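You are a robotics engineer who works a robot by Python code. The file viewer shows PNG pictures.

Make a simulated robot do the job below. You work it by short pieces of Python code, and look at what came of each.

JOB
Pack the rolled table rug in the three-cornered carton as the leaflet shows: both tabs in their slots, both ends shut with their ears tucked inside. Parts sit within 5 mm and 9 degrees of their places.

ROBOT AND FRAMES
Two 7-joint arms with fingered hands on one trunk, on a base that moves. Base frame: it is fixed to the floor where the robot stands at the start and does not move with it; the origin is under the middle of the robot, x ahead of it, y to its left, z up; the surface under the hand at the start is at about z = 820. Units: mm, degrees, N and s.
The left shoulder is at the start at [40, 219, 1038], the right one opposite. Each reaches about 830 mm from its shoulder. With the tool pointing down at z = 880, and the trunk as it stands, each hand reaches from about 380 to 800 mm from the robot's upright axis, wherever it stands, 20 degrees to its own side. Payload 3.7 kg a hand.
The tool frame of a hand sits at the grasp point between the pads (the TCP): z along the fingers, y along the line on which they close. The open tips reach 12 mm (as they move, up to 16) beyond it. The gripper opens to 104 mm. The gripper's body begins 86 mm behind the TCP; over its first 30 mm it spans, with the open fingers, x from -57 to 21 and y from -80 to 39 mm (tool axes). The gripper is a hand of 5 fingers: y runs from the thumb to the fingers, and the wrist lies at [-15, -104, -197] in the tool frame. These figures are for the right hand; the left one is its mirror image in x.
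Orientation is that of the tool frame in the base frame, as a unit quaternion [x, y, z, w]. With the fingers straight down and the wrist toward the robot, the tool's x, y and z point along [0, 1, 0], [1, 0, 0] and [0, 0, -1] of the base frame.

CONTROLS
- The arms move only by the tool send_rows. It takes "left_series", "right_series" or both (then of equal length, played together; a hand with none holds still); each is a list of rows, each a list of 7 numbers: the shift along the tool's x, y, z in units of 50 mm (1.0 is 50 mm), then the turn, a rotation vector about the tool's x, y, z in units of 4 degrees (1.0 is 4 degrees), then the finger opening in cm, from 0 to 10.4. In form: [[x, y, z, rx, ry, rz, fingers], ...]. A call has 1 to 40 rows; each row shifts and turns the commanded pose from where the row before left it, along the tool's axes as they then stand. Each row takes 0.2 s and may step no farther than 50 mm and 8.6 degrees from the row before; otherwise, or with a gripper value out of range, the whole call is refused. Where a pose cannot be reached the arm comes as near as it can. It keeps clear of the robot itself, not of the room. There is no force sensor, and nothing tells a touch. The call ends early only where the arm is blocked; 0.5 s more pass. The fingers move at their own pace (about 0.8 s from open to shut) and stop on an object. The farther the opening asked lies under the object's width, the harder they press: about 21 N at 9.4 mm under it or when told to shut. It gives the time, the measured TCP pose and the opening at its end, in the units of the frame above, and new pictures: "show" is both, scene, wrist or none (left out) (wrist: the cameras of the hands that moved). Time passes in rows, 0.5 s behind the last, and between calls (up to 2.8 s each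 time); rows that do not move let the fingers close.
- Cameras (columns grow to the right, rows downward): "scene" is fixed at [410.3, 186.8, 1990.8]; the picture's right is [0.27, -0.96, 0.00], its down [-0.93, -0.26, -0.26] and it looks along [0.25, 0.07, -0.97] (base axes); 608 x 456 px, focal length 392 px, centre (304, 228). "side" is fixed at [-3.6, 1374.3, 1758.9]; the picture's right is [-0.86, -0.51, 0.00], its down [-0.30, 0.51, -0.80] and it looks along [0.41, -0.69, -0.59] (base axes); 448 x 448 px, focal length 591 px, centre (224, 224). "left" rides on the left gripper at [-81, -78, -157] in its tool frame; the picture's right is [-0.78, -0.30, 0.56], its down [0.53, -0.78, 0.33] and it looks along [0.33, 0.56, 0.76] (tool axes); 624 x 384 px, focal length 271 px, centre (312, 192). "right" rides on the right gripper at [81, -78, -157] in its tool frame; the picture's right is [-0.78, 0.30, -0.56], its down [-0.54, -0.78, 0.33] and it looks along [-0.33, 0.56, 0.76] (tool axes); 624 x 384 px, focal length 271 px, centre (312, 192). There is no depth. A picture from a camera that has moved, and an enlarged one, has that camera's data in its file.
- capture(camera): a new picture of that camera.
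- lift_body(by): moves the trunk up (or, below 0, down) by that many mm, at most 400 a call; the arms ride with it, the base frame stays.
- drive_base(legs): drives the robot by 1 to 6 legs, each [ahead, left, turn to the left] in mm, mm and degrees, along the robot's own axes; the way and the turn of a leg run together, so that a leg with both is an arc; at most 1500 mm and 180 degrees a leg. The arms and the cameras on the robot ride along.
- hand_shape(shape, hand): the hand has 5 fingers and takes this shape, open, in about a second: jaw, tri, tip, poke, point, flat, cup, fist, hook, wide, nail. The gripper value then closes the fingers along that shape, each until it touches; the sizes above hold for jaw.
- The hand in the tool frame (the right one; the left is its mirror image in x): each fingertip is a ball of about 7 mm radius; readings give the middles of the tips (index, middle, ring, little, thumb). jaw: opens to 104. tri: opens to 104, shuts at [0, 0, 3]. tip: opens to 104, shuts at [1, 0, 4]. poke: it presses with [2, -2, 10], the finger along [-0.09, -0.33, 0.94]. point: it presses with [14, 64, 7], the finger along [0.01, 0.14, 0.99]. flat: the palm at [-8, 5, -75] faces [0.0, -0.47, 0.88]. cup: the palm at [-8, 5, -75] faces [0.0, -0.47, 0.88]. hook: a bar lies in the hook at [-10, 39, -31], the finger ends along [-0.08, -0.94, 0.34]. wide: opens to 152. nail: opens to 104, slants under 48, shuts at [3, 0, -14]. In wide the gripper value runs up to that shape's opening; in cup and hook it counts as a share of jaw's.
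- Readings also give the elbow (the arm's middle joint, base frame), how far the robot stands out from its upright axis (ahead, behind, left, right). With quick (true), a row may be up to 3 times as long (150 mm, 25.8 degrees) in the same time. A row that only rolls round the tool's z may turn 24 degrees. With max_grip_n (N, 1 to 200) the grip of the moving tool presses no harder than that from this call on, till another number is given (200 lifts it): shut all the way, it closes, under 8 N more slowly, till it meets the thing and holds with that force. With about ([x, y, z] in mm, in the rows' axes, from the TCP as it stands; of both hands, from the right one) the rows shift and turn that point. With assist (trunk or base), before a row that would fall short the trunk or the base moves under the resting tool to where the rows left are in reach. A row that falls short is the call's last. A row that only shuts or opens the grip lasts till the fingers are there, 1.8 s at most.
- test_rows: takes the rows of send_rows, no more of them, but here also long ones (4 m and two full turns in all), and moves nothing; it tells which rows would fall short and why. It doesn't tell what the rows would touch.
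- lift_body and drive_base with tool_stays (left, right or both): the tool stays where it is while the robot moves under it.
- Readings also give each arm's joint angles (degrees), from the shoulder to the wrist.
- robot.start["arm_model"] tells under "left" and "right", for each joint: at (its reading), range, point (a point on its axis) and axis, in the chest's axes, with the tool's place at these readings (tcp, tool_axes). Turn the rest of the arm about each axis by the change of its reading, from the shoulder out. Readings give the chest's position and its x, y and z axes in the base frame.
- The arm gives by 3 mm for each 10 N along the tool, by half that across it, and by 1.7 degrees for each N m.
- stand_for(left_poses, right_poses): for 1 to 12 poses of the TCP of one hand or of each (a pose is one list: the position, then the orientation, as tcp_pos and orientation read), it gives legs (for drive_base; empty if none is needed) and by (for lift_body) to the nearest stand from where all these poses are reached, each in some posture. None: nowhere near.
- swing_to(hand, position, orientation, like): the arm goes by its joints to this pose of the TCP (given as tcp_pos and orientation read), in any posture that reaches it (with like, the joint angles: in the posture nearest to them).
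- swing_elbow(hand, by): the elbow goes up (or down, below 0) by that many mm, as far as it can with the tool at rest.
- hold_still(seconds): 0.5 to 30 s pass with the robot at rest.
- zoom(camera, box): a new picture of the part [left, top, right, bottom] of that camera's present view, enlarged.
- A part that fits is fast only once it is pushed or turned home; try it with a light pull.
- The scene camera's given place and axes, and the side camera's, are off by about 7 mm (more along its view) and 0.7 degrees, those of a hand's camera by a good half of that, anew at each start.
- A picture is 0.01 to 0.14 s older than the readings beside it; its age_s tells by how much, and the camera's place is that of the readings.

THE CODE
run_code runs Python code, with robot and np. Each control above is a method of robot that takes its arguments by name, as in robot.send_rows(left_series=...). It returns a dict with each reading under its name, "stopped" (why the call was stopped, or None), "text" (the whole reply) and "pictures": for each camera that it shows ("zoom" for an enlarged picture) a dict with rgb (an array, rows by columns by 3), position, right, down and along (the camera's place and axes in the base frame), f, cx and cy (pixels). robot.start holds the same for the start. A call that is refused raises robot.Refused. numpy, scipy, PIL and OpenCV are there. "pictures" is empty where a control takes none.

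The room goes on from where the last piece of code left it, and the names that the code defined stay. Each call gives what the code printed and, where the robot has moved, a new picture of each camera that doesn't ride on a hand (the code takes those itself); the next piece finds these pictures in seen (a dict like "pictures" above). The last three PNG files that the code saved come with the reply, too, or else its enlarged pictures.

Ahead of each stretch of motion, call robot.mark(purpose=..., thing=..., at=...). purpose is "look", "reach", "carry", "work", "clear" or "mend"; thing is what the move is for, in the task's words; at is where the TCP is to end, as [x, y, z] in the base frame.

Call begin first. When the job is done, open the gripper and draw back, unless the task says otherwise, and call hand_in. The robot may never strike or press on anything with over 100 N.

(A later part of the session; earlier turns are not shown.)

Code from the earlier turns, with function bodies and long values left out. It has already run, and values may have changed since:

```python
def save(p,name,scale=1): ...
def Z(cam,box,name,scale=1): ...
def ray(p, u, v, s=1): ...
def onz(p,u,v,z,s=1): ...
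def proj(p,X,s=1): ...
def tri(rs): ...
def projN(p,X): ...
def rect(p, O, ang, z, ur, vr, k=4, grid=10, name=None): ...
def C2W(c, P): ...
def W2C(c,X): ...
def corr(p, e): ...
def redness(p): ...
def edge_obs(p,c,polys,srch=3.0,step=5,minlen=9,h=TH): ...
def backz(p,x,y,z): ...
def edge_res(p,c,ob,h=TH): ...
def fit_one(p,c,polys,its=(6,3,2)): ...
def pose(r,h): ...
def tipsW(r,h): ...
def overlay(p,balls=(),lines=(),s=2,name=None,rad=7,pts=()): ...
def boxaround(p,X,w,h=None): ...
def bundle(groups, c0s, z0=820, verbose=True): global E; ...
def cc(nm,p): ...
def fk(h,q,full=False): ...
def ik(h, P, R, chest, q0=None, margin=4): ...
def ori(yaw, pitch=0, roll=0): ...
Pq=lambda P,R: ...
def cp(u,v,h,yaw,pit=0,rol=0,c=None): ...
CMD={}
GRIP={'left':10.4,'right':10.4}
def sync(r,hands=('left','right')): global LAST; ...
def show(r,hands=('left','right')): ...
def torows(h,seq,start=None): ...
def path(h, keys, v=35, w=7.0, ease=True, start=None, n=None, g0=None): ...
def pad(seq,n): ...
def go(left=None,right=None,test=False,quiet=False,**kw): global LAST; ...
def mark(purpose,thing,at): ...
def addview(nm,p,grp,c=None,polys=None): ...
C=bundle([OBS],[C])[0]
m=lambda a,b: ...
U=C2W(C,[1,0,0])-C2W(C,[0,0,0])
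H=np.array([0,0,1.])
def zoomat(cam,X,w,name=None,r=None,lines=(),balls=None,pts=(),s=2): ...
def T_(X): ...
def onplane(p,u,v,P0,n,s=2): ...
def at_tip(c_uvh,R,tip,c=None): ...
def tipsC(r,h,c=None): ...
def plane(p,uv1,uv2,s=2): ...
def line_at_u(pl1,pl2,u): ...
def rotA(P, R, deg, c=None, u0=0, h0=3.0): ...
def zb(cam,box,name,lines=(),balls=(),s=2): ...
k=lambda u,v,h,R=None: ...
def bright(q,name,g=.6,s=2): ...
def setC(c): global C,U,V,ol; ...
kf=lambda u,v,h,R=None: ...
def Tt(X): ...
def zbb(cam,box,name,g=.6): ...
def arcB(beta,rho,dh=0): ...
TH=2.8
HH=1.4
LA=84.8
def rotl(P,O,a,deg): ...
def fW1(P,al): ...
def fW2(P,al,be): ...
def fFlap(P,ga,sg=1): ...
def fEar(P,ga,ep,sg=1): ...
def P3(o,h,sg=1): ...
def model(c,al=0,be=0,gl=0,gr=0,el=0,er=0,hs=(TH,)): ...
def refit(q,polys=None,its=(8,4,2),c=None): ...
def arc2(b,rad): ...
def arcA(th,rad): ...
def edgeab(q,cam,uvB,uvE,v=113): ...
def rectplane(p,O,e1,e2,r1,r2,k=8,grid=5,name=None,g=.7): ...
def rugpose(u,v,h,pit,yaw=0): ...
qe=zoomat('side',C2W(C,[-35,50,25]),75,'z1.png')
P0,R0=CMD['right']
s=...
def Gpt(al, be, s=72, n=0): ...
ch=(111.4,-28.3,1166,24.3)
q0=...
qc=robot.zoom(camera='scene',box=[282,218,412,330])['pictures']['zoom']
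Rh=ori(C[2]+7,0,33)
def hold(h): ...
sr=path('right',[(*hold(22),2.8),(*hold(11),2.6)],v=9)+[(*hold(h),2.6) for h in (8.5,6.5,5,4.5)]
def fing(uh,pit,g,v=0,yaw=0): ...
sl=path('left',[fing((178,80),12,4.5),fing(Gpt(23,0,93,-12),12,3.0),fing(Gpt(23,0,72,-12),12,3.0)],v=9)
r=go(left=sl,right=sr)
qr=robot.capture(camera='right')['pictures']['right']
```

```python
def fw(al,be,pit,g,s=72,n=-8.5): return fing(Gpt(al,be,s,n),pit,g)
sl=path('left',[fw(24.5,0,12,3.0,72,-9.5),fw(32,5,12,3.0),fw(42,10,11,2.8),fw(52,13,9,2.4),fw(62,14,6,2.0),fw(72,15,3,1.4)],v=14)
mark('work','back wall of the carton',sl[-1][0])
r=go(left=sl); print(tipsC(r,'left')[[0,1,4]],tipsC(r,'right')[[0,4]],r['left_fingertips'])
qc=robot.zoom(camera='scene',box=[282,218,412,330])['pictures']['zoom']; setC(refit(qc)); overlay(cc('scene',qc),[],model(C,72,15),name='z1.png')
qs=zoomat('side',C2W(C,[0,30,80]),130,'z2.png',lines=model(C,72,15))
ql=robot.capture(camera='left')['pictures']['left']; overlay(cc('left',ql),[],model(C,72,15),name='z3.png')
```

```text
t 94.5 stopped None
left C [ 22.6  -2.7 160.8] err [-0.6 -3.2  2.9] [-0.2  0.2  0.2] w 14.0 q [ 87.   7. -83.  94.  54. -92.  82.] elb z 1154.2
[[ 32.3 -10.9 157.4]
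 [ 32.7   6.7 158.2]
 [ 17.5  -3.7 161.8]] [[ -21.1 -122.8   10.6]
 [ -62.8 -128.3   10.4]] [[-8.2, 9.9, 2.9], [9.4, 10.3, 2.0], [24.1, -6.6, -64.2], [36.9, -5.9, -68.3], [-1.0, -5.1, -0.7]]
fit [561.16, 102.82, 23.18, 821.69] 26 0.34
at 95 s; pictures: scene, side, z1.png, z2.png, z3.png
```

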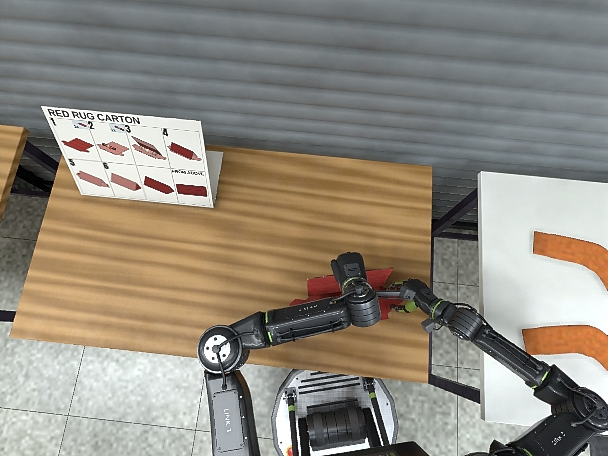

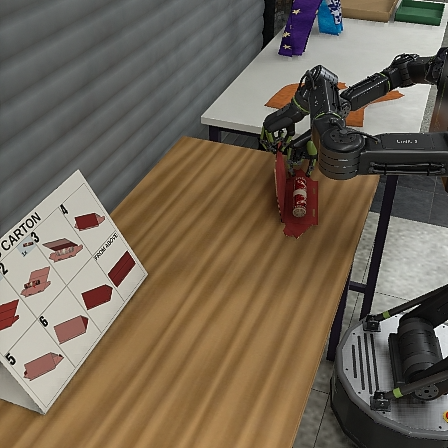

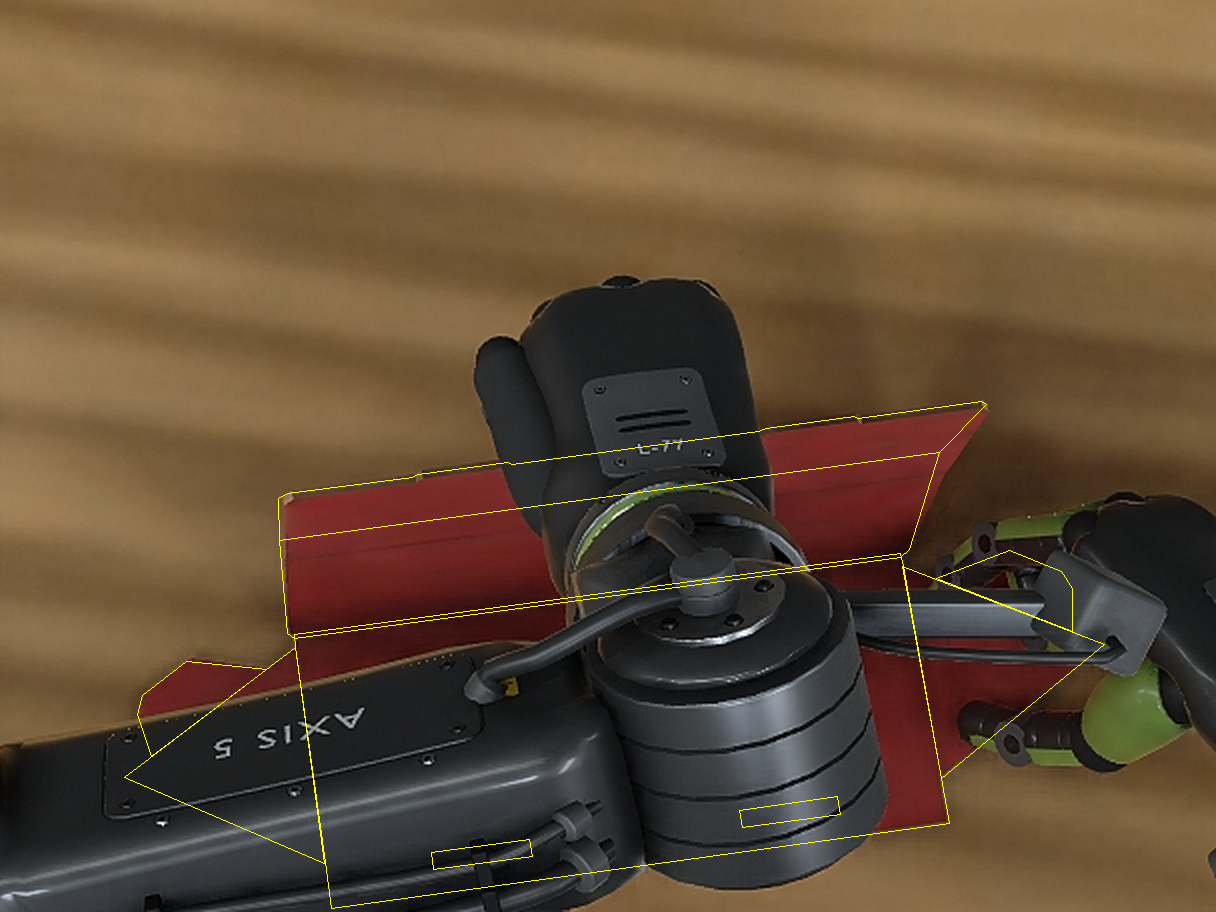

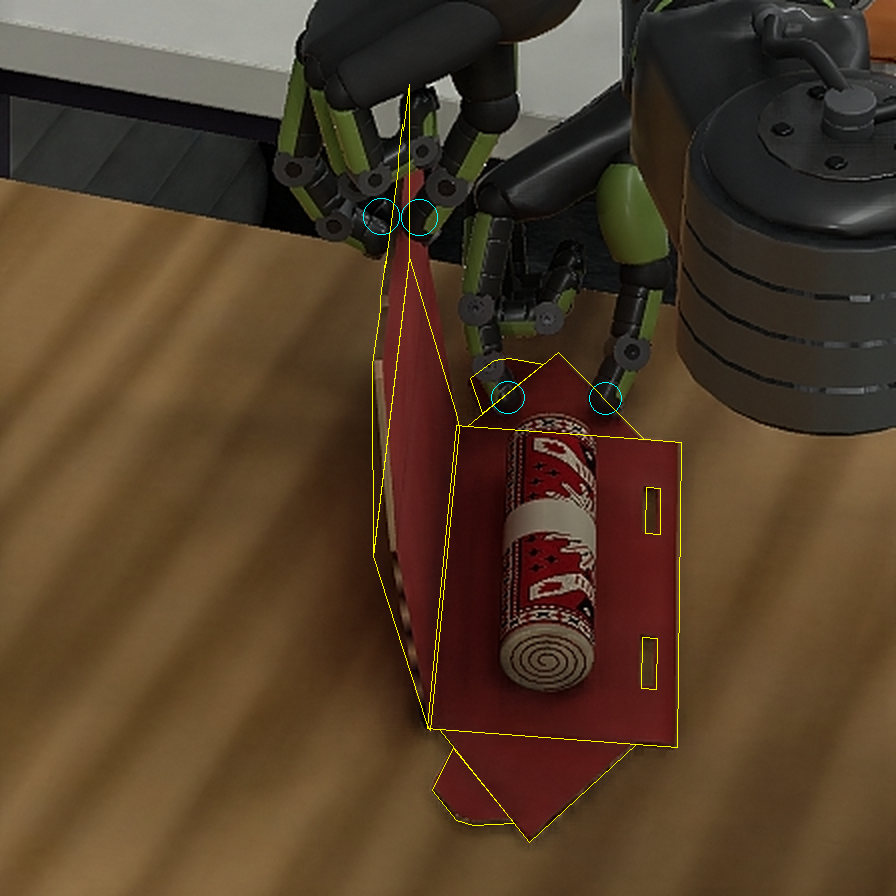

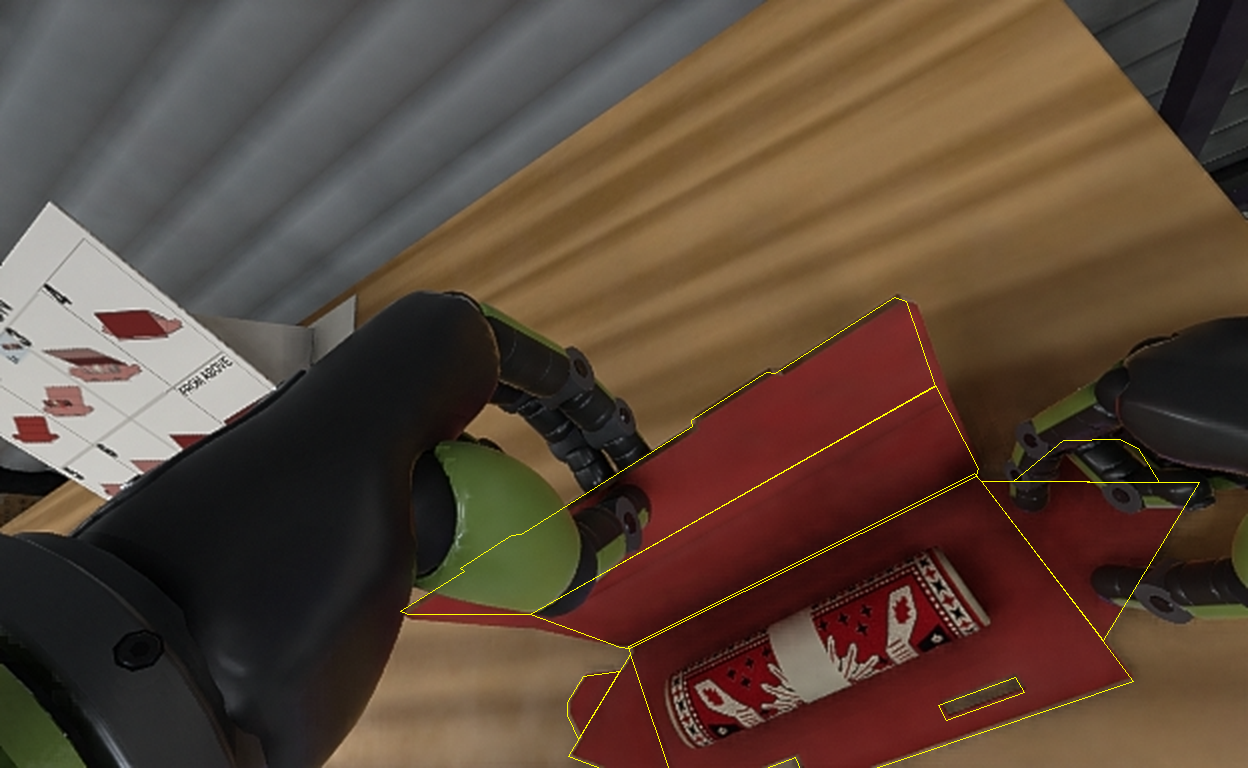

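```python
X=pose(r,'left')[0]
q1_=zoomat('left',X,140); bright(q1_,'z1.png')
q2_=zoomat('side',X,75); bright(q2_,'z2.png')
print(r['text'][:420])
```

```text
t: 94.5
left_tcp_pos: [584.8, 108.1, 982.5]
left_orientation: [0.553, 0.833, -0.024, -0.015]
left_width: 14.0
left_shape: tri
left_fingertips: [[-8.2, 9.9, 2.9], [9.4, 10.3, 2.0], [24.1, -6.6, -64.2], [36.9, -5.9, -68.3], [-1.0, -5.1, -0.7]]
left_joint angles: [86.9, 7.2, -83.1, 93.5, 53.7, -92.3, 81.9]
left_elbow: [337.3, 333.9, 1154.2]
right_tcp_pos: [573.6, -31.8, 835.1]
right_orientation: [0.481, 0.828, 0.146, -0
at 95 s; pictures: z1.png, z2.png
```

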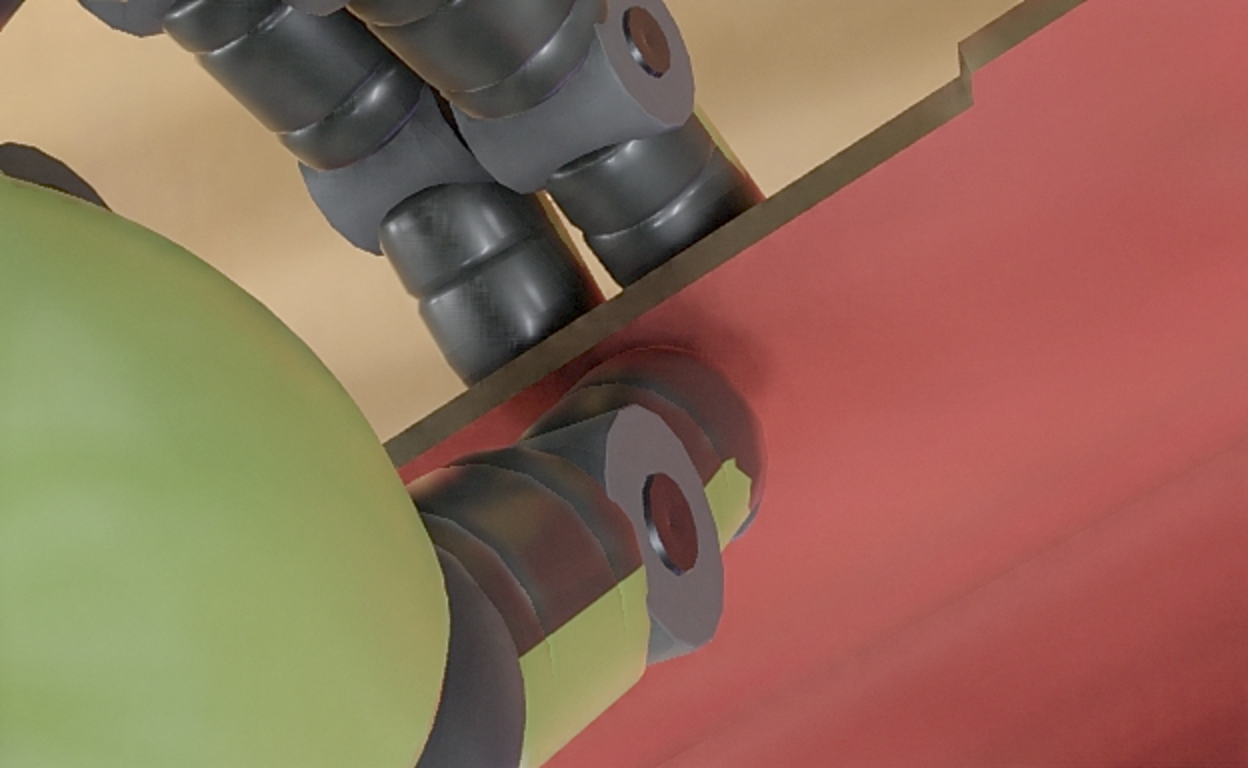

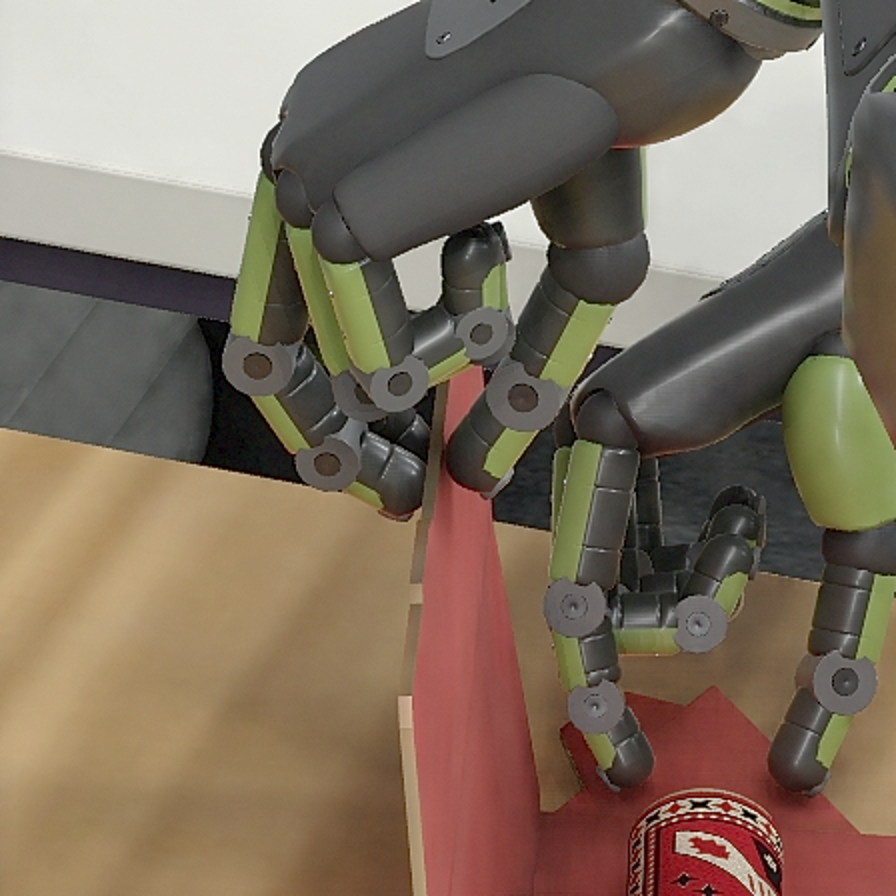

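```python
BL=np.array([-1.5,-2.5,1.8])   # reading minus command of the left hand, carton axes
def pin(al,be,pit,g=0,s=70,dn=0):
    R=ori(C[2],pit); G_=Gpt(al,be,s,dn); return C2W(C,np.array([G_[0],-2.5,G_[1]])-BL)-R@np.array([0,0.5,2.5]),R,g
sl=[pin(77,7,3,2.2,74,5),pin(77,7,3,2.2,71,6),pin(77,7,3,2.2,69.5,6),pin(77,7,3,1.0,69.5,3),pin(77,7,3,0,70,0),pin(77,7,3,0,70,0)]
s2=path('left',[pin(77,20,1),pin(77,32,-3),pin(75,50,-9)],v=7,w=4,start=sl[-1][:2],g0=0)
go(left=sl+s2,test=True)
mark('work','front wall of the carton',s2[-1][0])
r=go(left=sl+s2,max_grip_n=14); print(tipsC(r,'left')[[0,1,4]],tipsC(r,'right')[[0,4]],r['left_fingertips'])
qs=zoomat('side',C2W(C,[0,30,80]),130,'z2.png',lines=model(C,75,50))
qr=robot.capture(camera='right')['pictures']['right']; overlay(cc('right',qr),[],model(C,75,50),name='z3.png')
q1_=zoomat('left',pose(r,'left')[0],140); bright(q1_,'z1.png')
```

```text
15 rows: every row is in reach
left fingertips at the last pose, as now bent (base frame): [[557.0, 90.0, 964.0], [551.0, 105.0, 965.0], [519.0, 108.0, 1027.0], [514.0, 120.0, 1033.0], [539.0, 89.0, 964.0]]
t 98.0 stopped None
left C [-20.5  -3.4 148.9] err [-1.3 -4.3  7.7] [-0.2 -0.6 -0.1] w 11.0 q [ 86.   8. -90. 110.  40. -99.  98.] elb z 1146.1
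[[ -9.7 -12.1 148.6]
 [-10.    5.9 148.6]
 [-22.6  -5.1 149. ]] [[ -22.5 -123.8   10.8]
 [ -63.1 -128.8   10.5]] [[-8.6, 10.6, 2.2], [9.4, 10.3, 2.0], [25.2, -3.8, -65.7], [37.3, -6.5, -69.7], [-1.7, -2.1, -0.4]]
at 98 s; pictures: scene, side, z2.png, z3.png, z1.png
```

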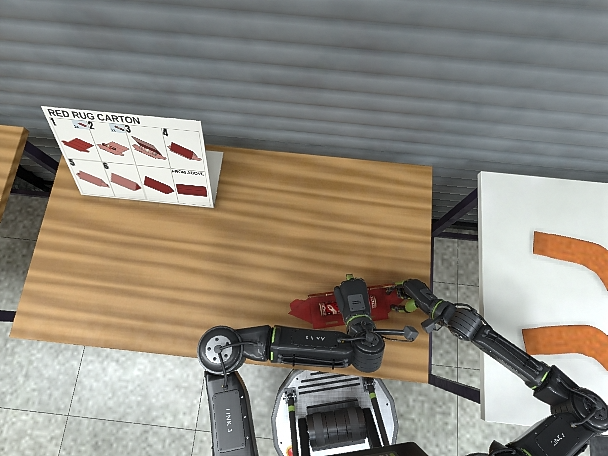

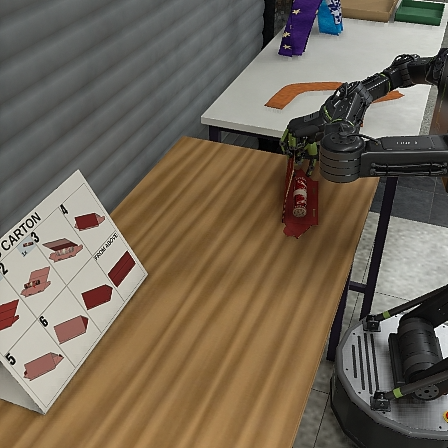

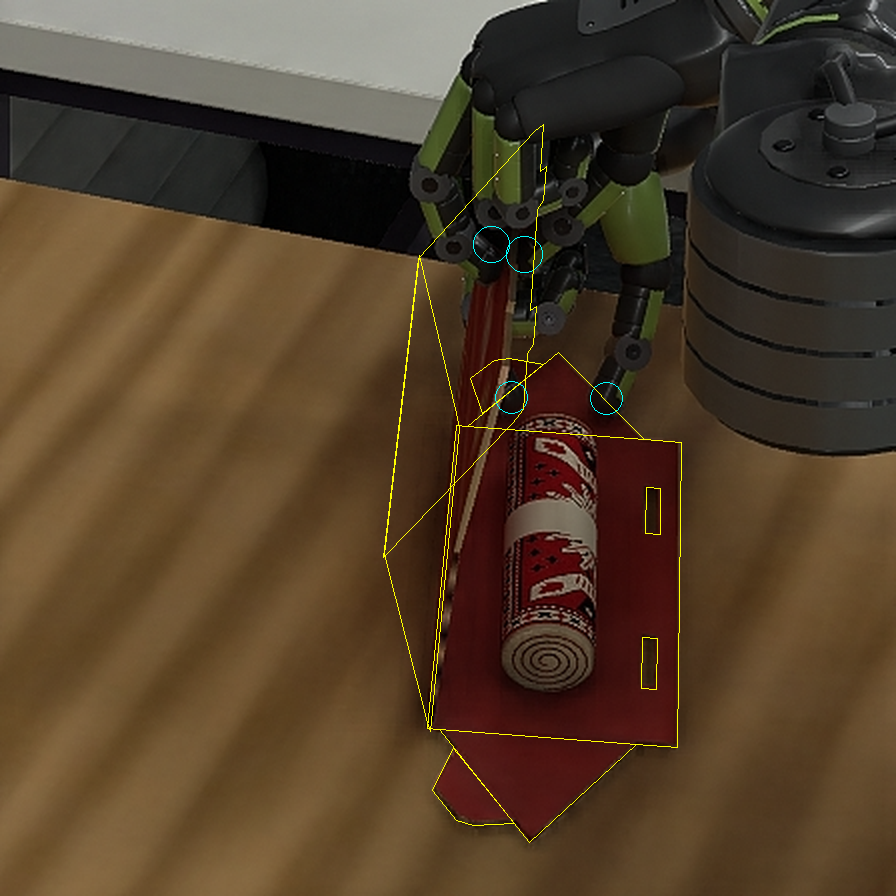

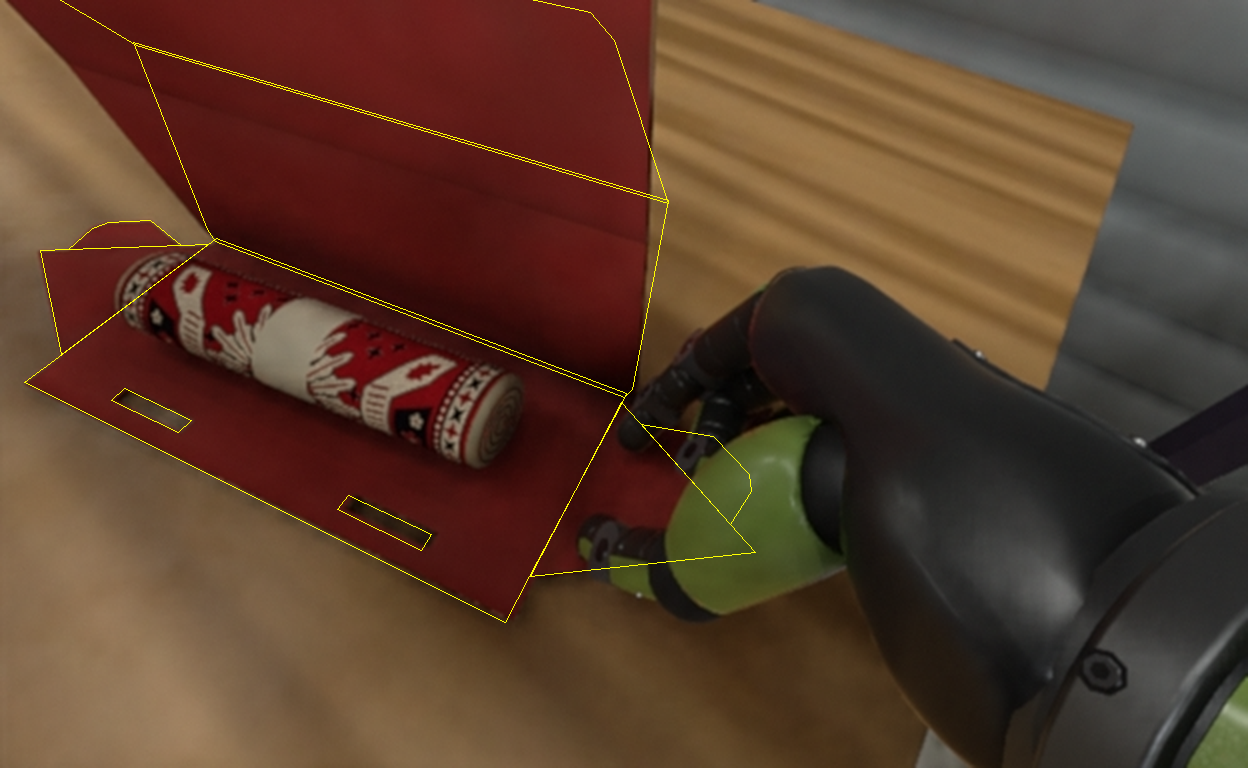

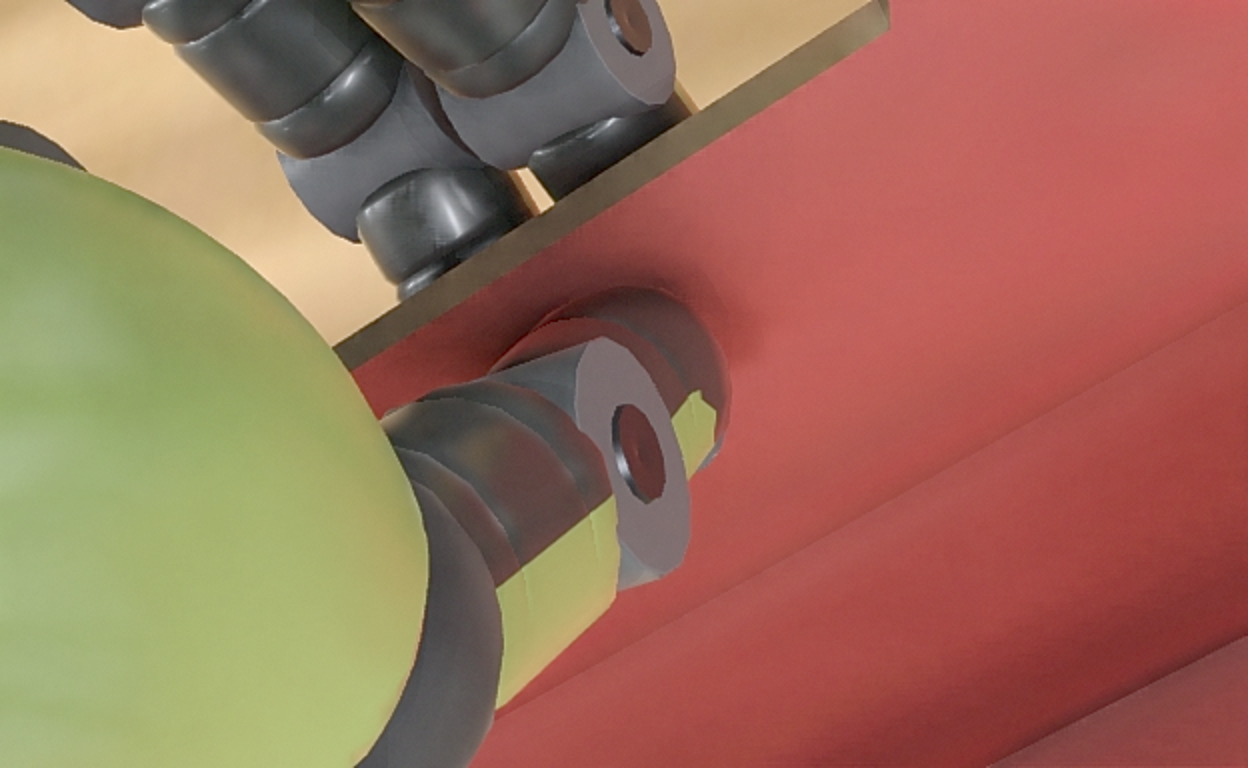

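```python
P0,R0=CMD['left']
sl=[(P0,R0,0)]+path('left',[pin(80,45,-20,0,63),pin(80,52,-26,0,63)],v=4,w=3.5)
go(left=sl,test=True)
r=go(left=sl,max_grip_n=26); print(tipsC(r,'left')[[0,1,4]],tipsC(r,'right')[[0,4]],r['left_fingertips'])
qs=zoomat('side',C2W(C,[0,30,80]),130,'z2.png',lines=model(C,80,52))
qr=robot.capture(camera='right')['pictures']['right']; overlay(cc('right',qr),[],model(C,80,52),name='z3.png')
```

```text
9 rows: every row is in reach
left fingertips at the last pose, as now bent (base frame): [[548.0, 86.0, 958.0], [541.0, 101.0, 959.0], [495.0, 99.0, 1013.0], [487.0, 108.0, 1016.0], [533.0, 87.0, 955.0]]
t 100.2 stopped None
left C [-31.1  -4.  143.7] err [-1.8 -5.1 11.8] [-0.1 -1.1 -0.2] w 11.1 q [  85.    4. -102.  118.   21. -106.  109.] elb z 1138.9
[[-20.2 -13.3 145.9]
 [-19.7   5.4 146.6]
 [-32.   -3.9 145. ]] [[ -23.2 -123.6   11.4]
 [ -62.8 -129.    12.2]] [[-9.3, 10.7, 3.1], [9.4, 11.5, 2.5], [25.2, -3.8, -65.7], [37.3, -6.5, -69.7], [0.1, -0.2, -1.5]]
at 100 s; pictures: scene, side, z2.png, z3.png
```

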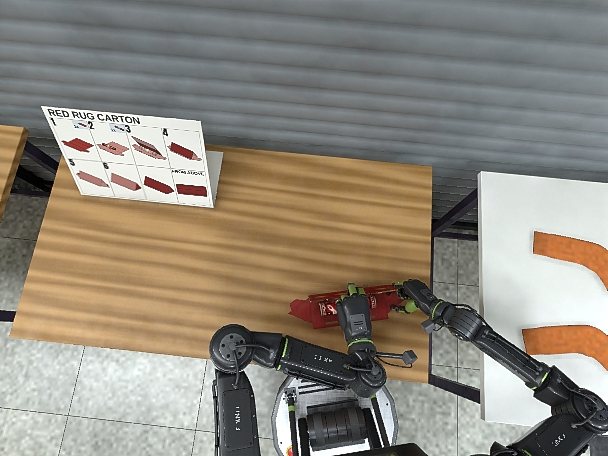

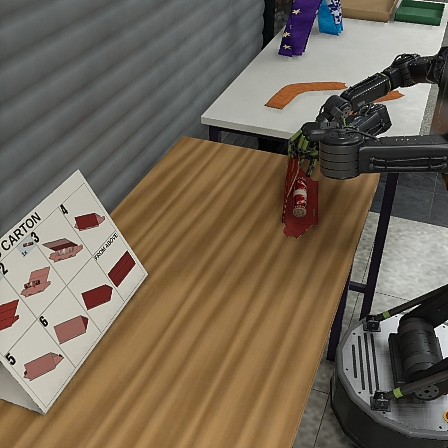

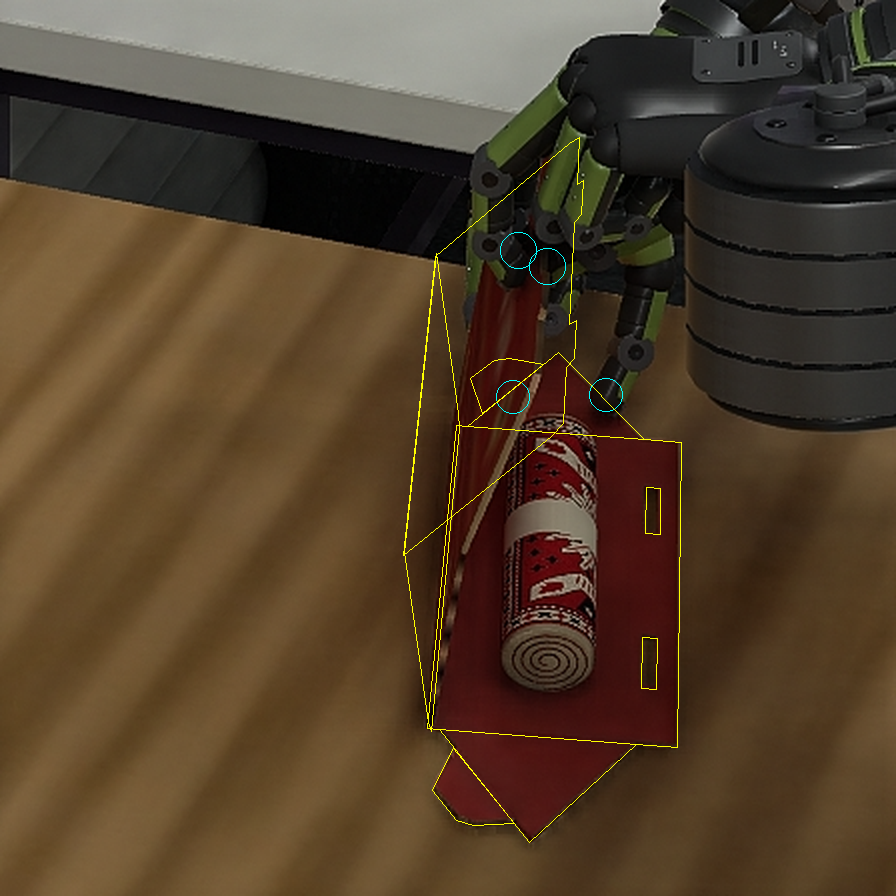

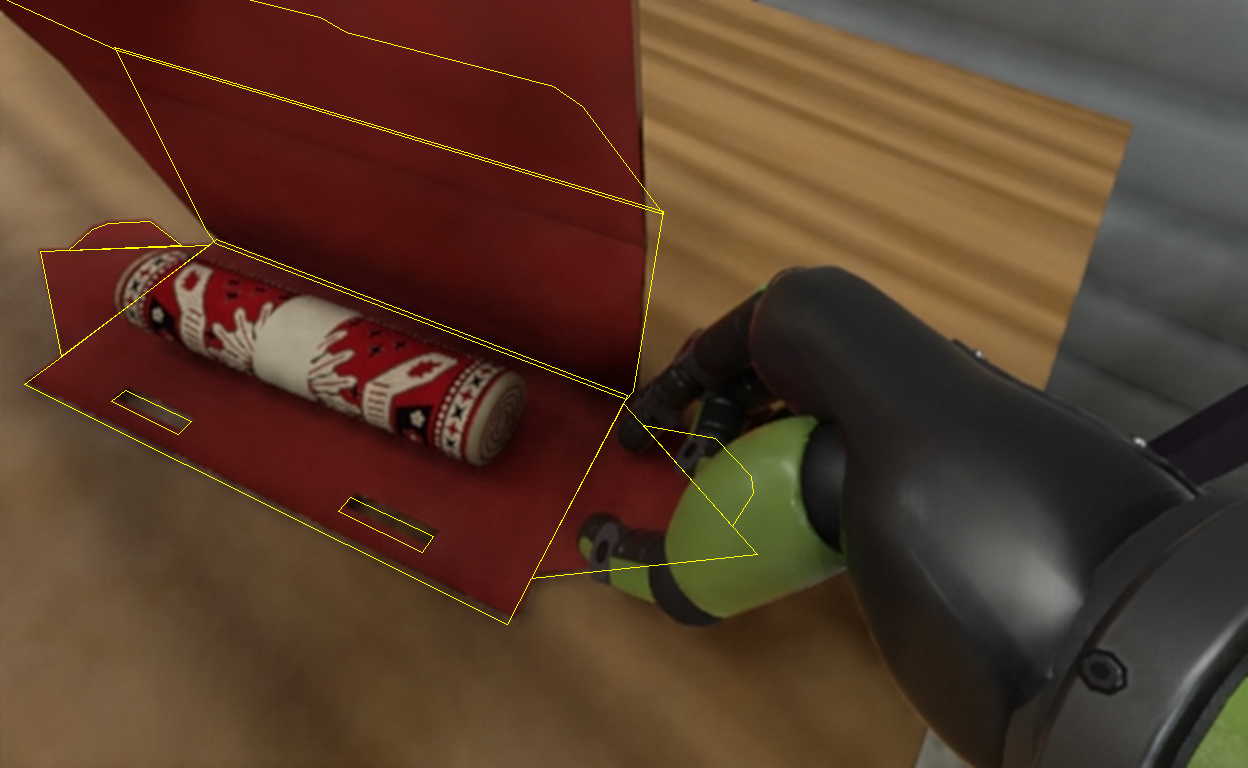

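```python
sl=path('left',[pin(72,50,-31,0,63),pin(66,62,-38,0,63)],v=5,w=3)
s_more=path('left',[pin(55,88,-50,0,63),pin(48,102,-56,0,63)],v=5,w=3,start=sl[-1][:2],g0=0)
go(left=sl+s_more,test=True)
r=go(left=sl); print(tipsC(r,'left')[[0,1,4]],tipsC(r,'right')[[0,4]],r['left_fingertips'])
qs=zoomat('side',C2W(C,[0,30,80]),130,'z2.png',lines=model(C,66,62))
qr=robot.capture(camera='right')['pictures']['right']; overlay(cc('right',qr),[],model(C,66,62),name='z3.png')
```

```text
18 rows: every row is in reach
left fingertips at the last pose, as now bent (base frame): [[573.0, 95.0, 926.0], [565.0, 111.0, 928.0], [499.0, 100.0, 952.0], [490.0, 110.0, 953.0], [560.0, 98.0, 920.0]]
t 102.5 stopped None
left C [ -7.8  -4.2 134.4] err [-1.2 -5.1  6. ] [-0.  -0.4 -0.3] w 9.3 q [  84.    3. -111.  115.    7. -107.  113.] elb z 1135.4
[[  4.7 -12.1 138.7]
 [  3.6   5.6 139.3]
 [ -7.8  -5.5 136.3]] [[ -21.3 -123.3   10. ]
 [ -62.2 -128.5   10.5]] [[-7.9, 12.5, 4.5], [9.8, 12.0, 3.2], [25.2, -3.8, -65.7], [37.3, -6.5, -69.7], [-1.3, 1.2, -1.4]]
at 103 s; pictures: scene, side, z2.png, z3.png
```

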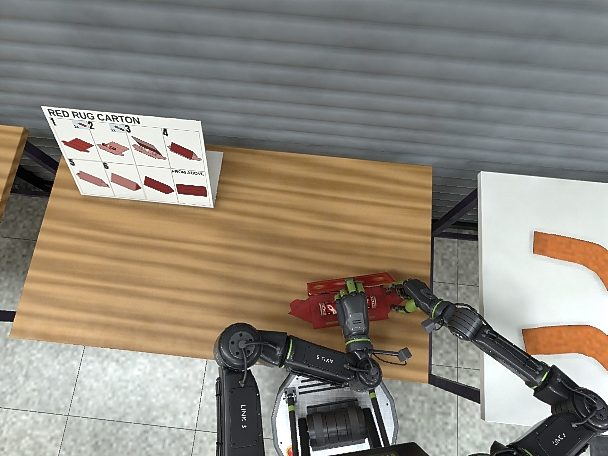

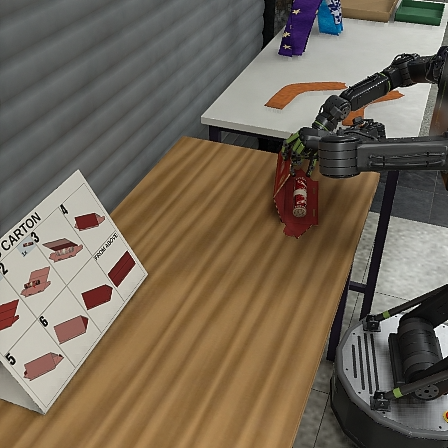

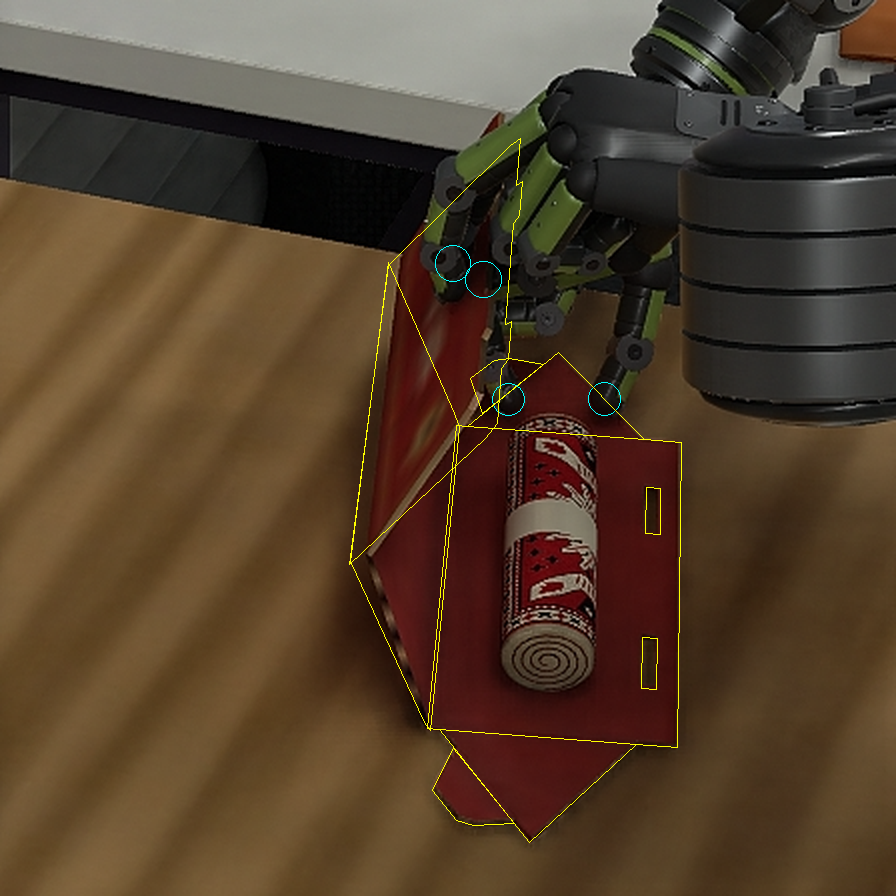

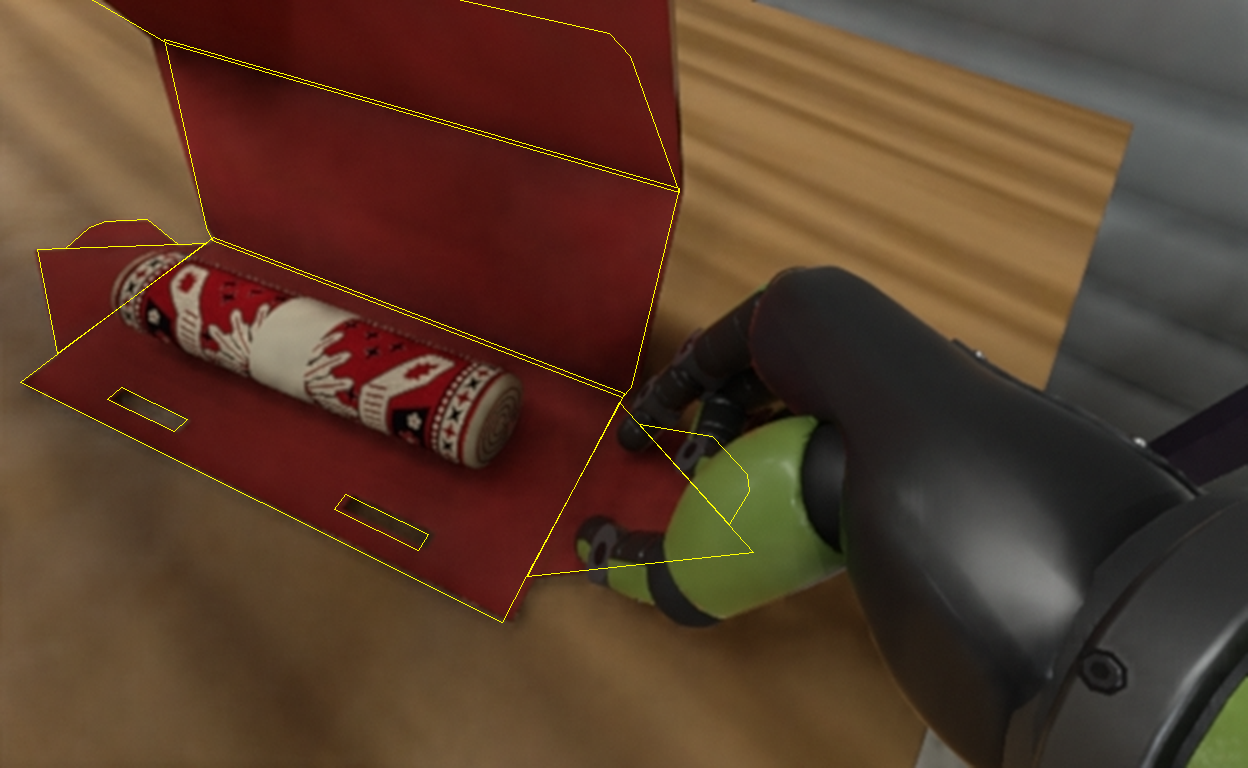

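```python
sl=path('left',[pin(56,86,-50,0,63),pin(48,104,-58,0,63)],v=6,w=3.5)
go(left=sl,test=True)
r=go(left=sl); print(tipsC(r,'left')[[0,1,4]],tipsC(r,'right')[[0,4]],r['left_fingertips'])
qs=zoomat('side',C2W(C,[0,30,80]),130,'z2.png',lines=model(C,48,104))
qr=robot.capture(camera='right')['pictures']['right']; overlay(cc('right',qr),[],model(C,48,104),name='z3.png')
```

```text
9 rows: every row is in reach
left fingertips at the last pose, as now bent (base frame): [[572.0, 96.0, 925.0], [564.0, 112.0, 925.0], [497.0, 100.0, 948.0], [488.0, 109.0, 949.0], [560.0, 98.0, 918.0]]
t 104.8 stopped None
left C [-2.6 -2.9 96.1] err [-1.5 -3.8  3. ] [ 0.1 -0.  -0.1] w 7.9 q [  72.   -0. -121.  104.  -22. -114.  114.] elb z 1060.8
[[  7.  -10.1 103.9]
 [  5.9   5.7 104. ]
 [ -3.   -4.3  95.7]] [[ -21.3 -123.7   10. ]
 [ -63.2 -128.8   11.2]] [[-7.2, 11.7, 4.1], [8.6, 11.2, 3.1], [25.2, -3.8, -65.7], [37.3, -6.5, -69.7], [-1.4, -0.6, -0.1]]
at 105 s; pictures: scene, side, z2.png, z3.png
```

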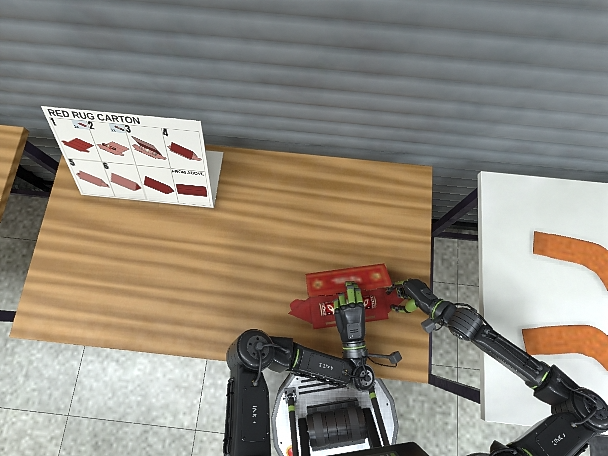

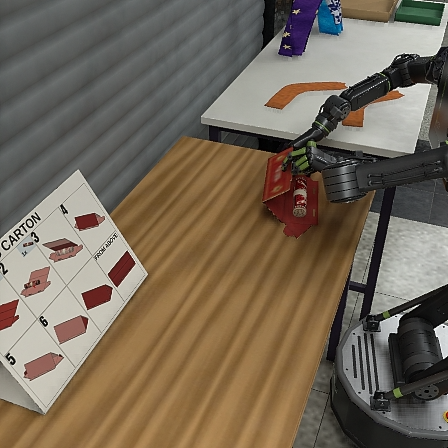

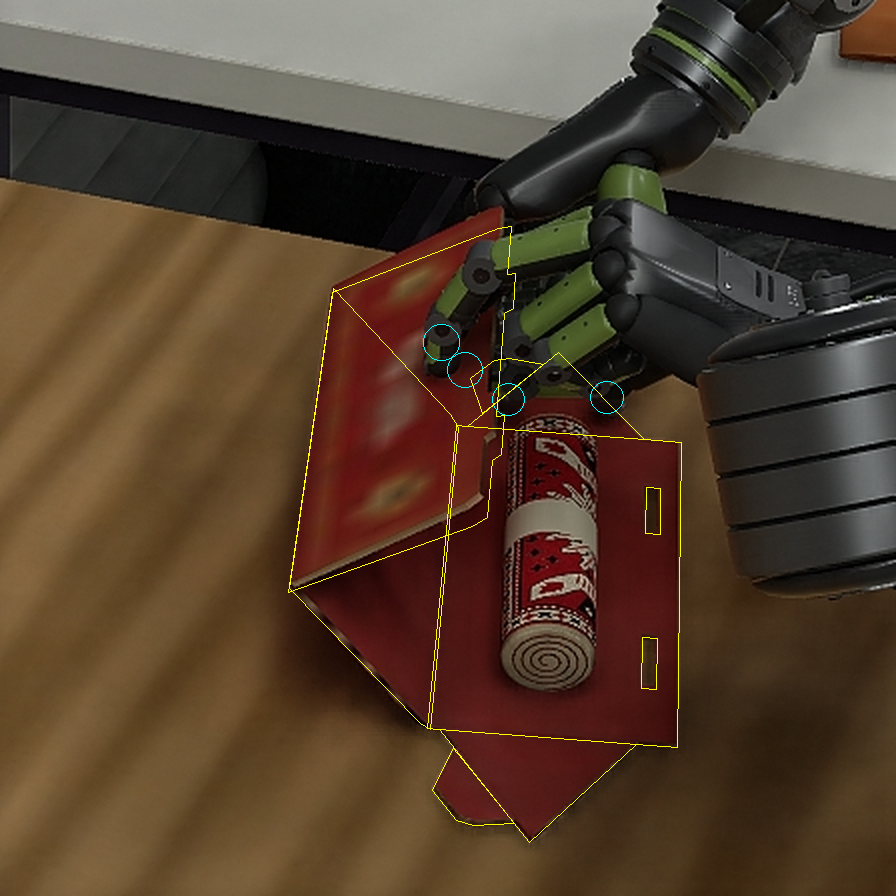

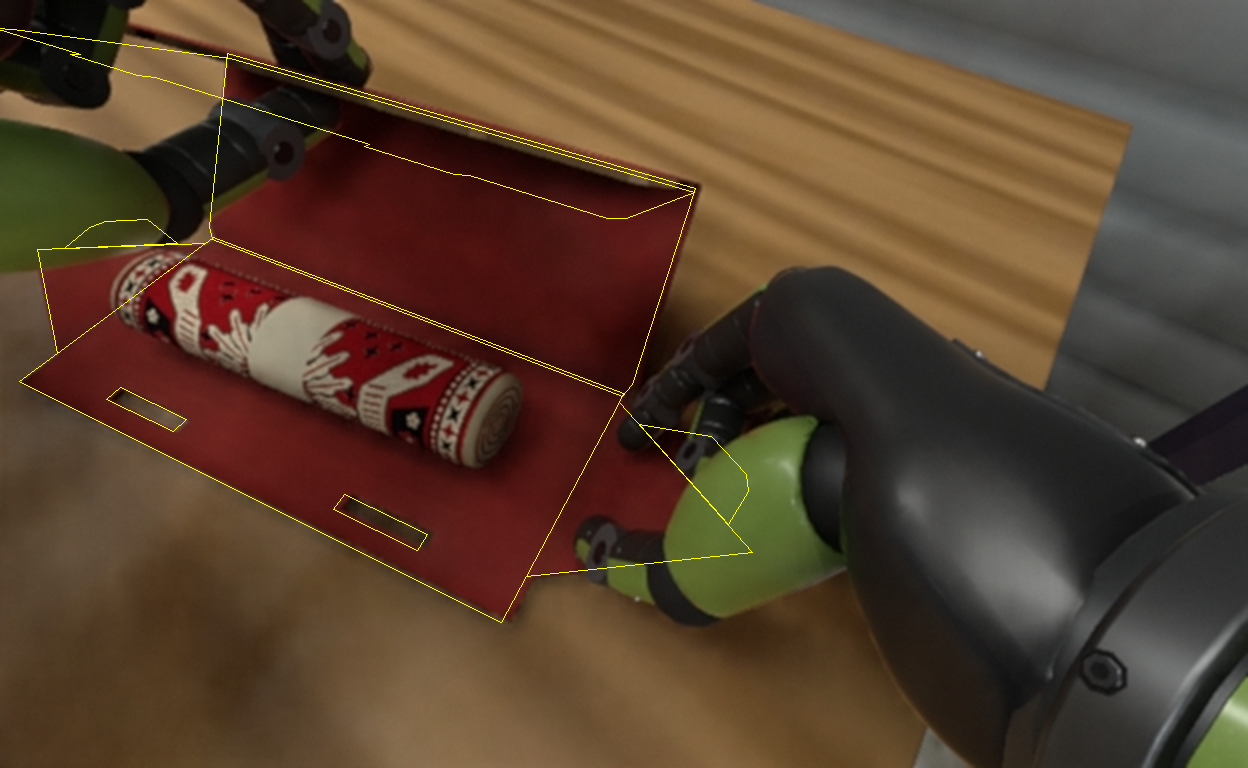

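```python
def fo(al,be,s,pit,g,n=-8):
    R=ori(C[2],pit); G_=Gpt(al,be,s,n); yf=np.interp(g,[0,1.4,3.0,5.7,10.4],[10,10.5,22,36.3,57])
    return C2W(C,np.array([G_[0],-2.5,G_[1]])-BL)-R@np.array([0,yf,3.7]),R,g
print(W2C(C,CMD['left'][0]),W2C(C,fo(49,97,63,-58,0)[0]))
sl=[fo(50,96,63,-57,1.4),fo(52,94,62,-53,2.0)]
sl+=path('left',[fo(58,90,60,-45,3.0),fo(67,86,58,-29,5.0),fo(82,83,55,-10,6.2),fo(105,81,52,6,6.2),fo(129,79,49,13,6.2)],v=14,w=5,start=sl[-1][:2],g0=2.0)
go(left=sl,test=True)
mark('work','back wall of the carton',sl[-1][0])
r=go(left=sl,max_grip_n=12); print(tipsC(r,'left')[[0,1,4]],tipsC(r,'right')[[0,4]],r['left_fingertips'])
qs=zoomat('side',C2W(C,[-40,30,50]),110,'z2.png',lines=model(C,129,79))
qr=robot.capture(camera='right')['pictures']['right']; overlay(cc('right',qr),[],model(C,129,79),name='z3.png')
```

```text
[ 0.2  0.  93.1] [ 0.9  0.  98.9]
19 rows: every row is in reach
left fingertips at the last pose, as now bent (base frame): [[448.0, 43.0, 879.0], [442.0, 58.0, 880.0], [436.0, 73.0, 950.0], [430.0, 84.0, 955.0], [435.0, 45.0, 885.0]]
t 109.2 stopped None
left C [-137.8   -2.5   65.4] err [-1.  -3.2  3.6] [ 0.2 -0.2 -0.3] w 60.9 q [  67.    6.  -84.  116.   46. -107.   99.] elb z 1049.5
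[[-102.4  -11.7   55. ]
 [-101.6    6.    53. ]
 [-176.3   -1.7   71.3]] [[ -21.9 -123.6    9.9]
 [ -61.8 -128.2   10.5]] [[-9.0, 36.8, 2.3], [8.7, 38.0, 4.1], [24.7, -8.0, -56.1], [35.9, -7.4, -62.0], [0.6, -38.9, 2.8]]
at 109 s; pictures: scene, side, z2.png, z3.png
```

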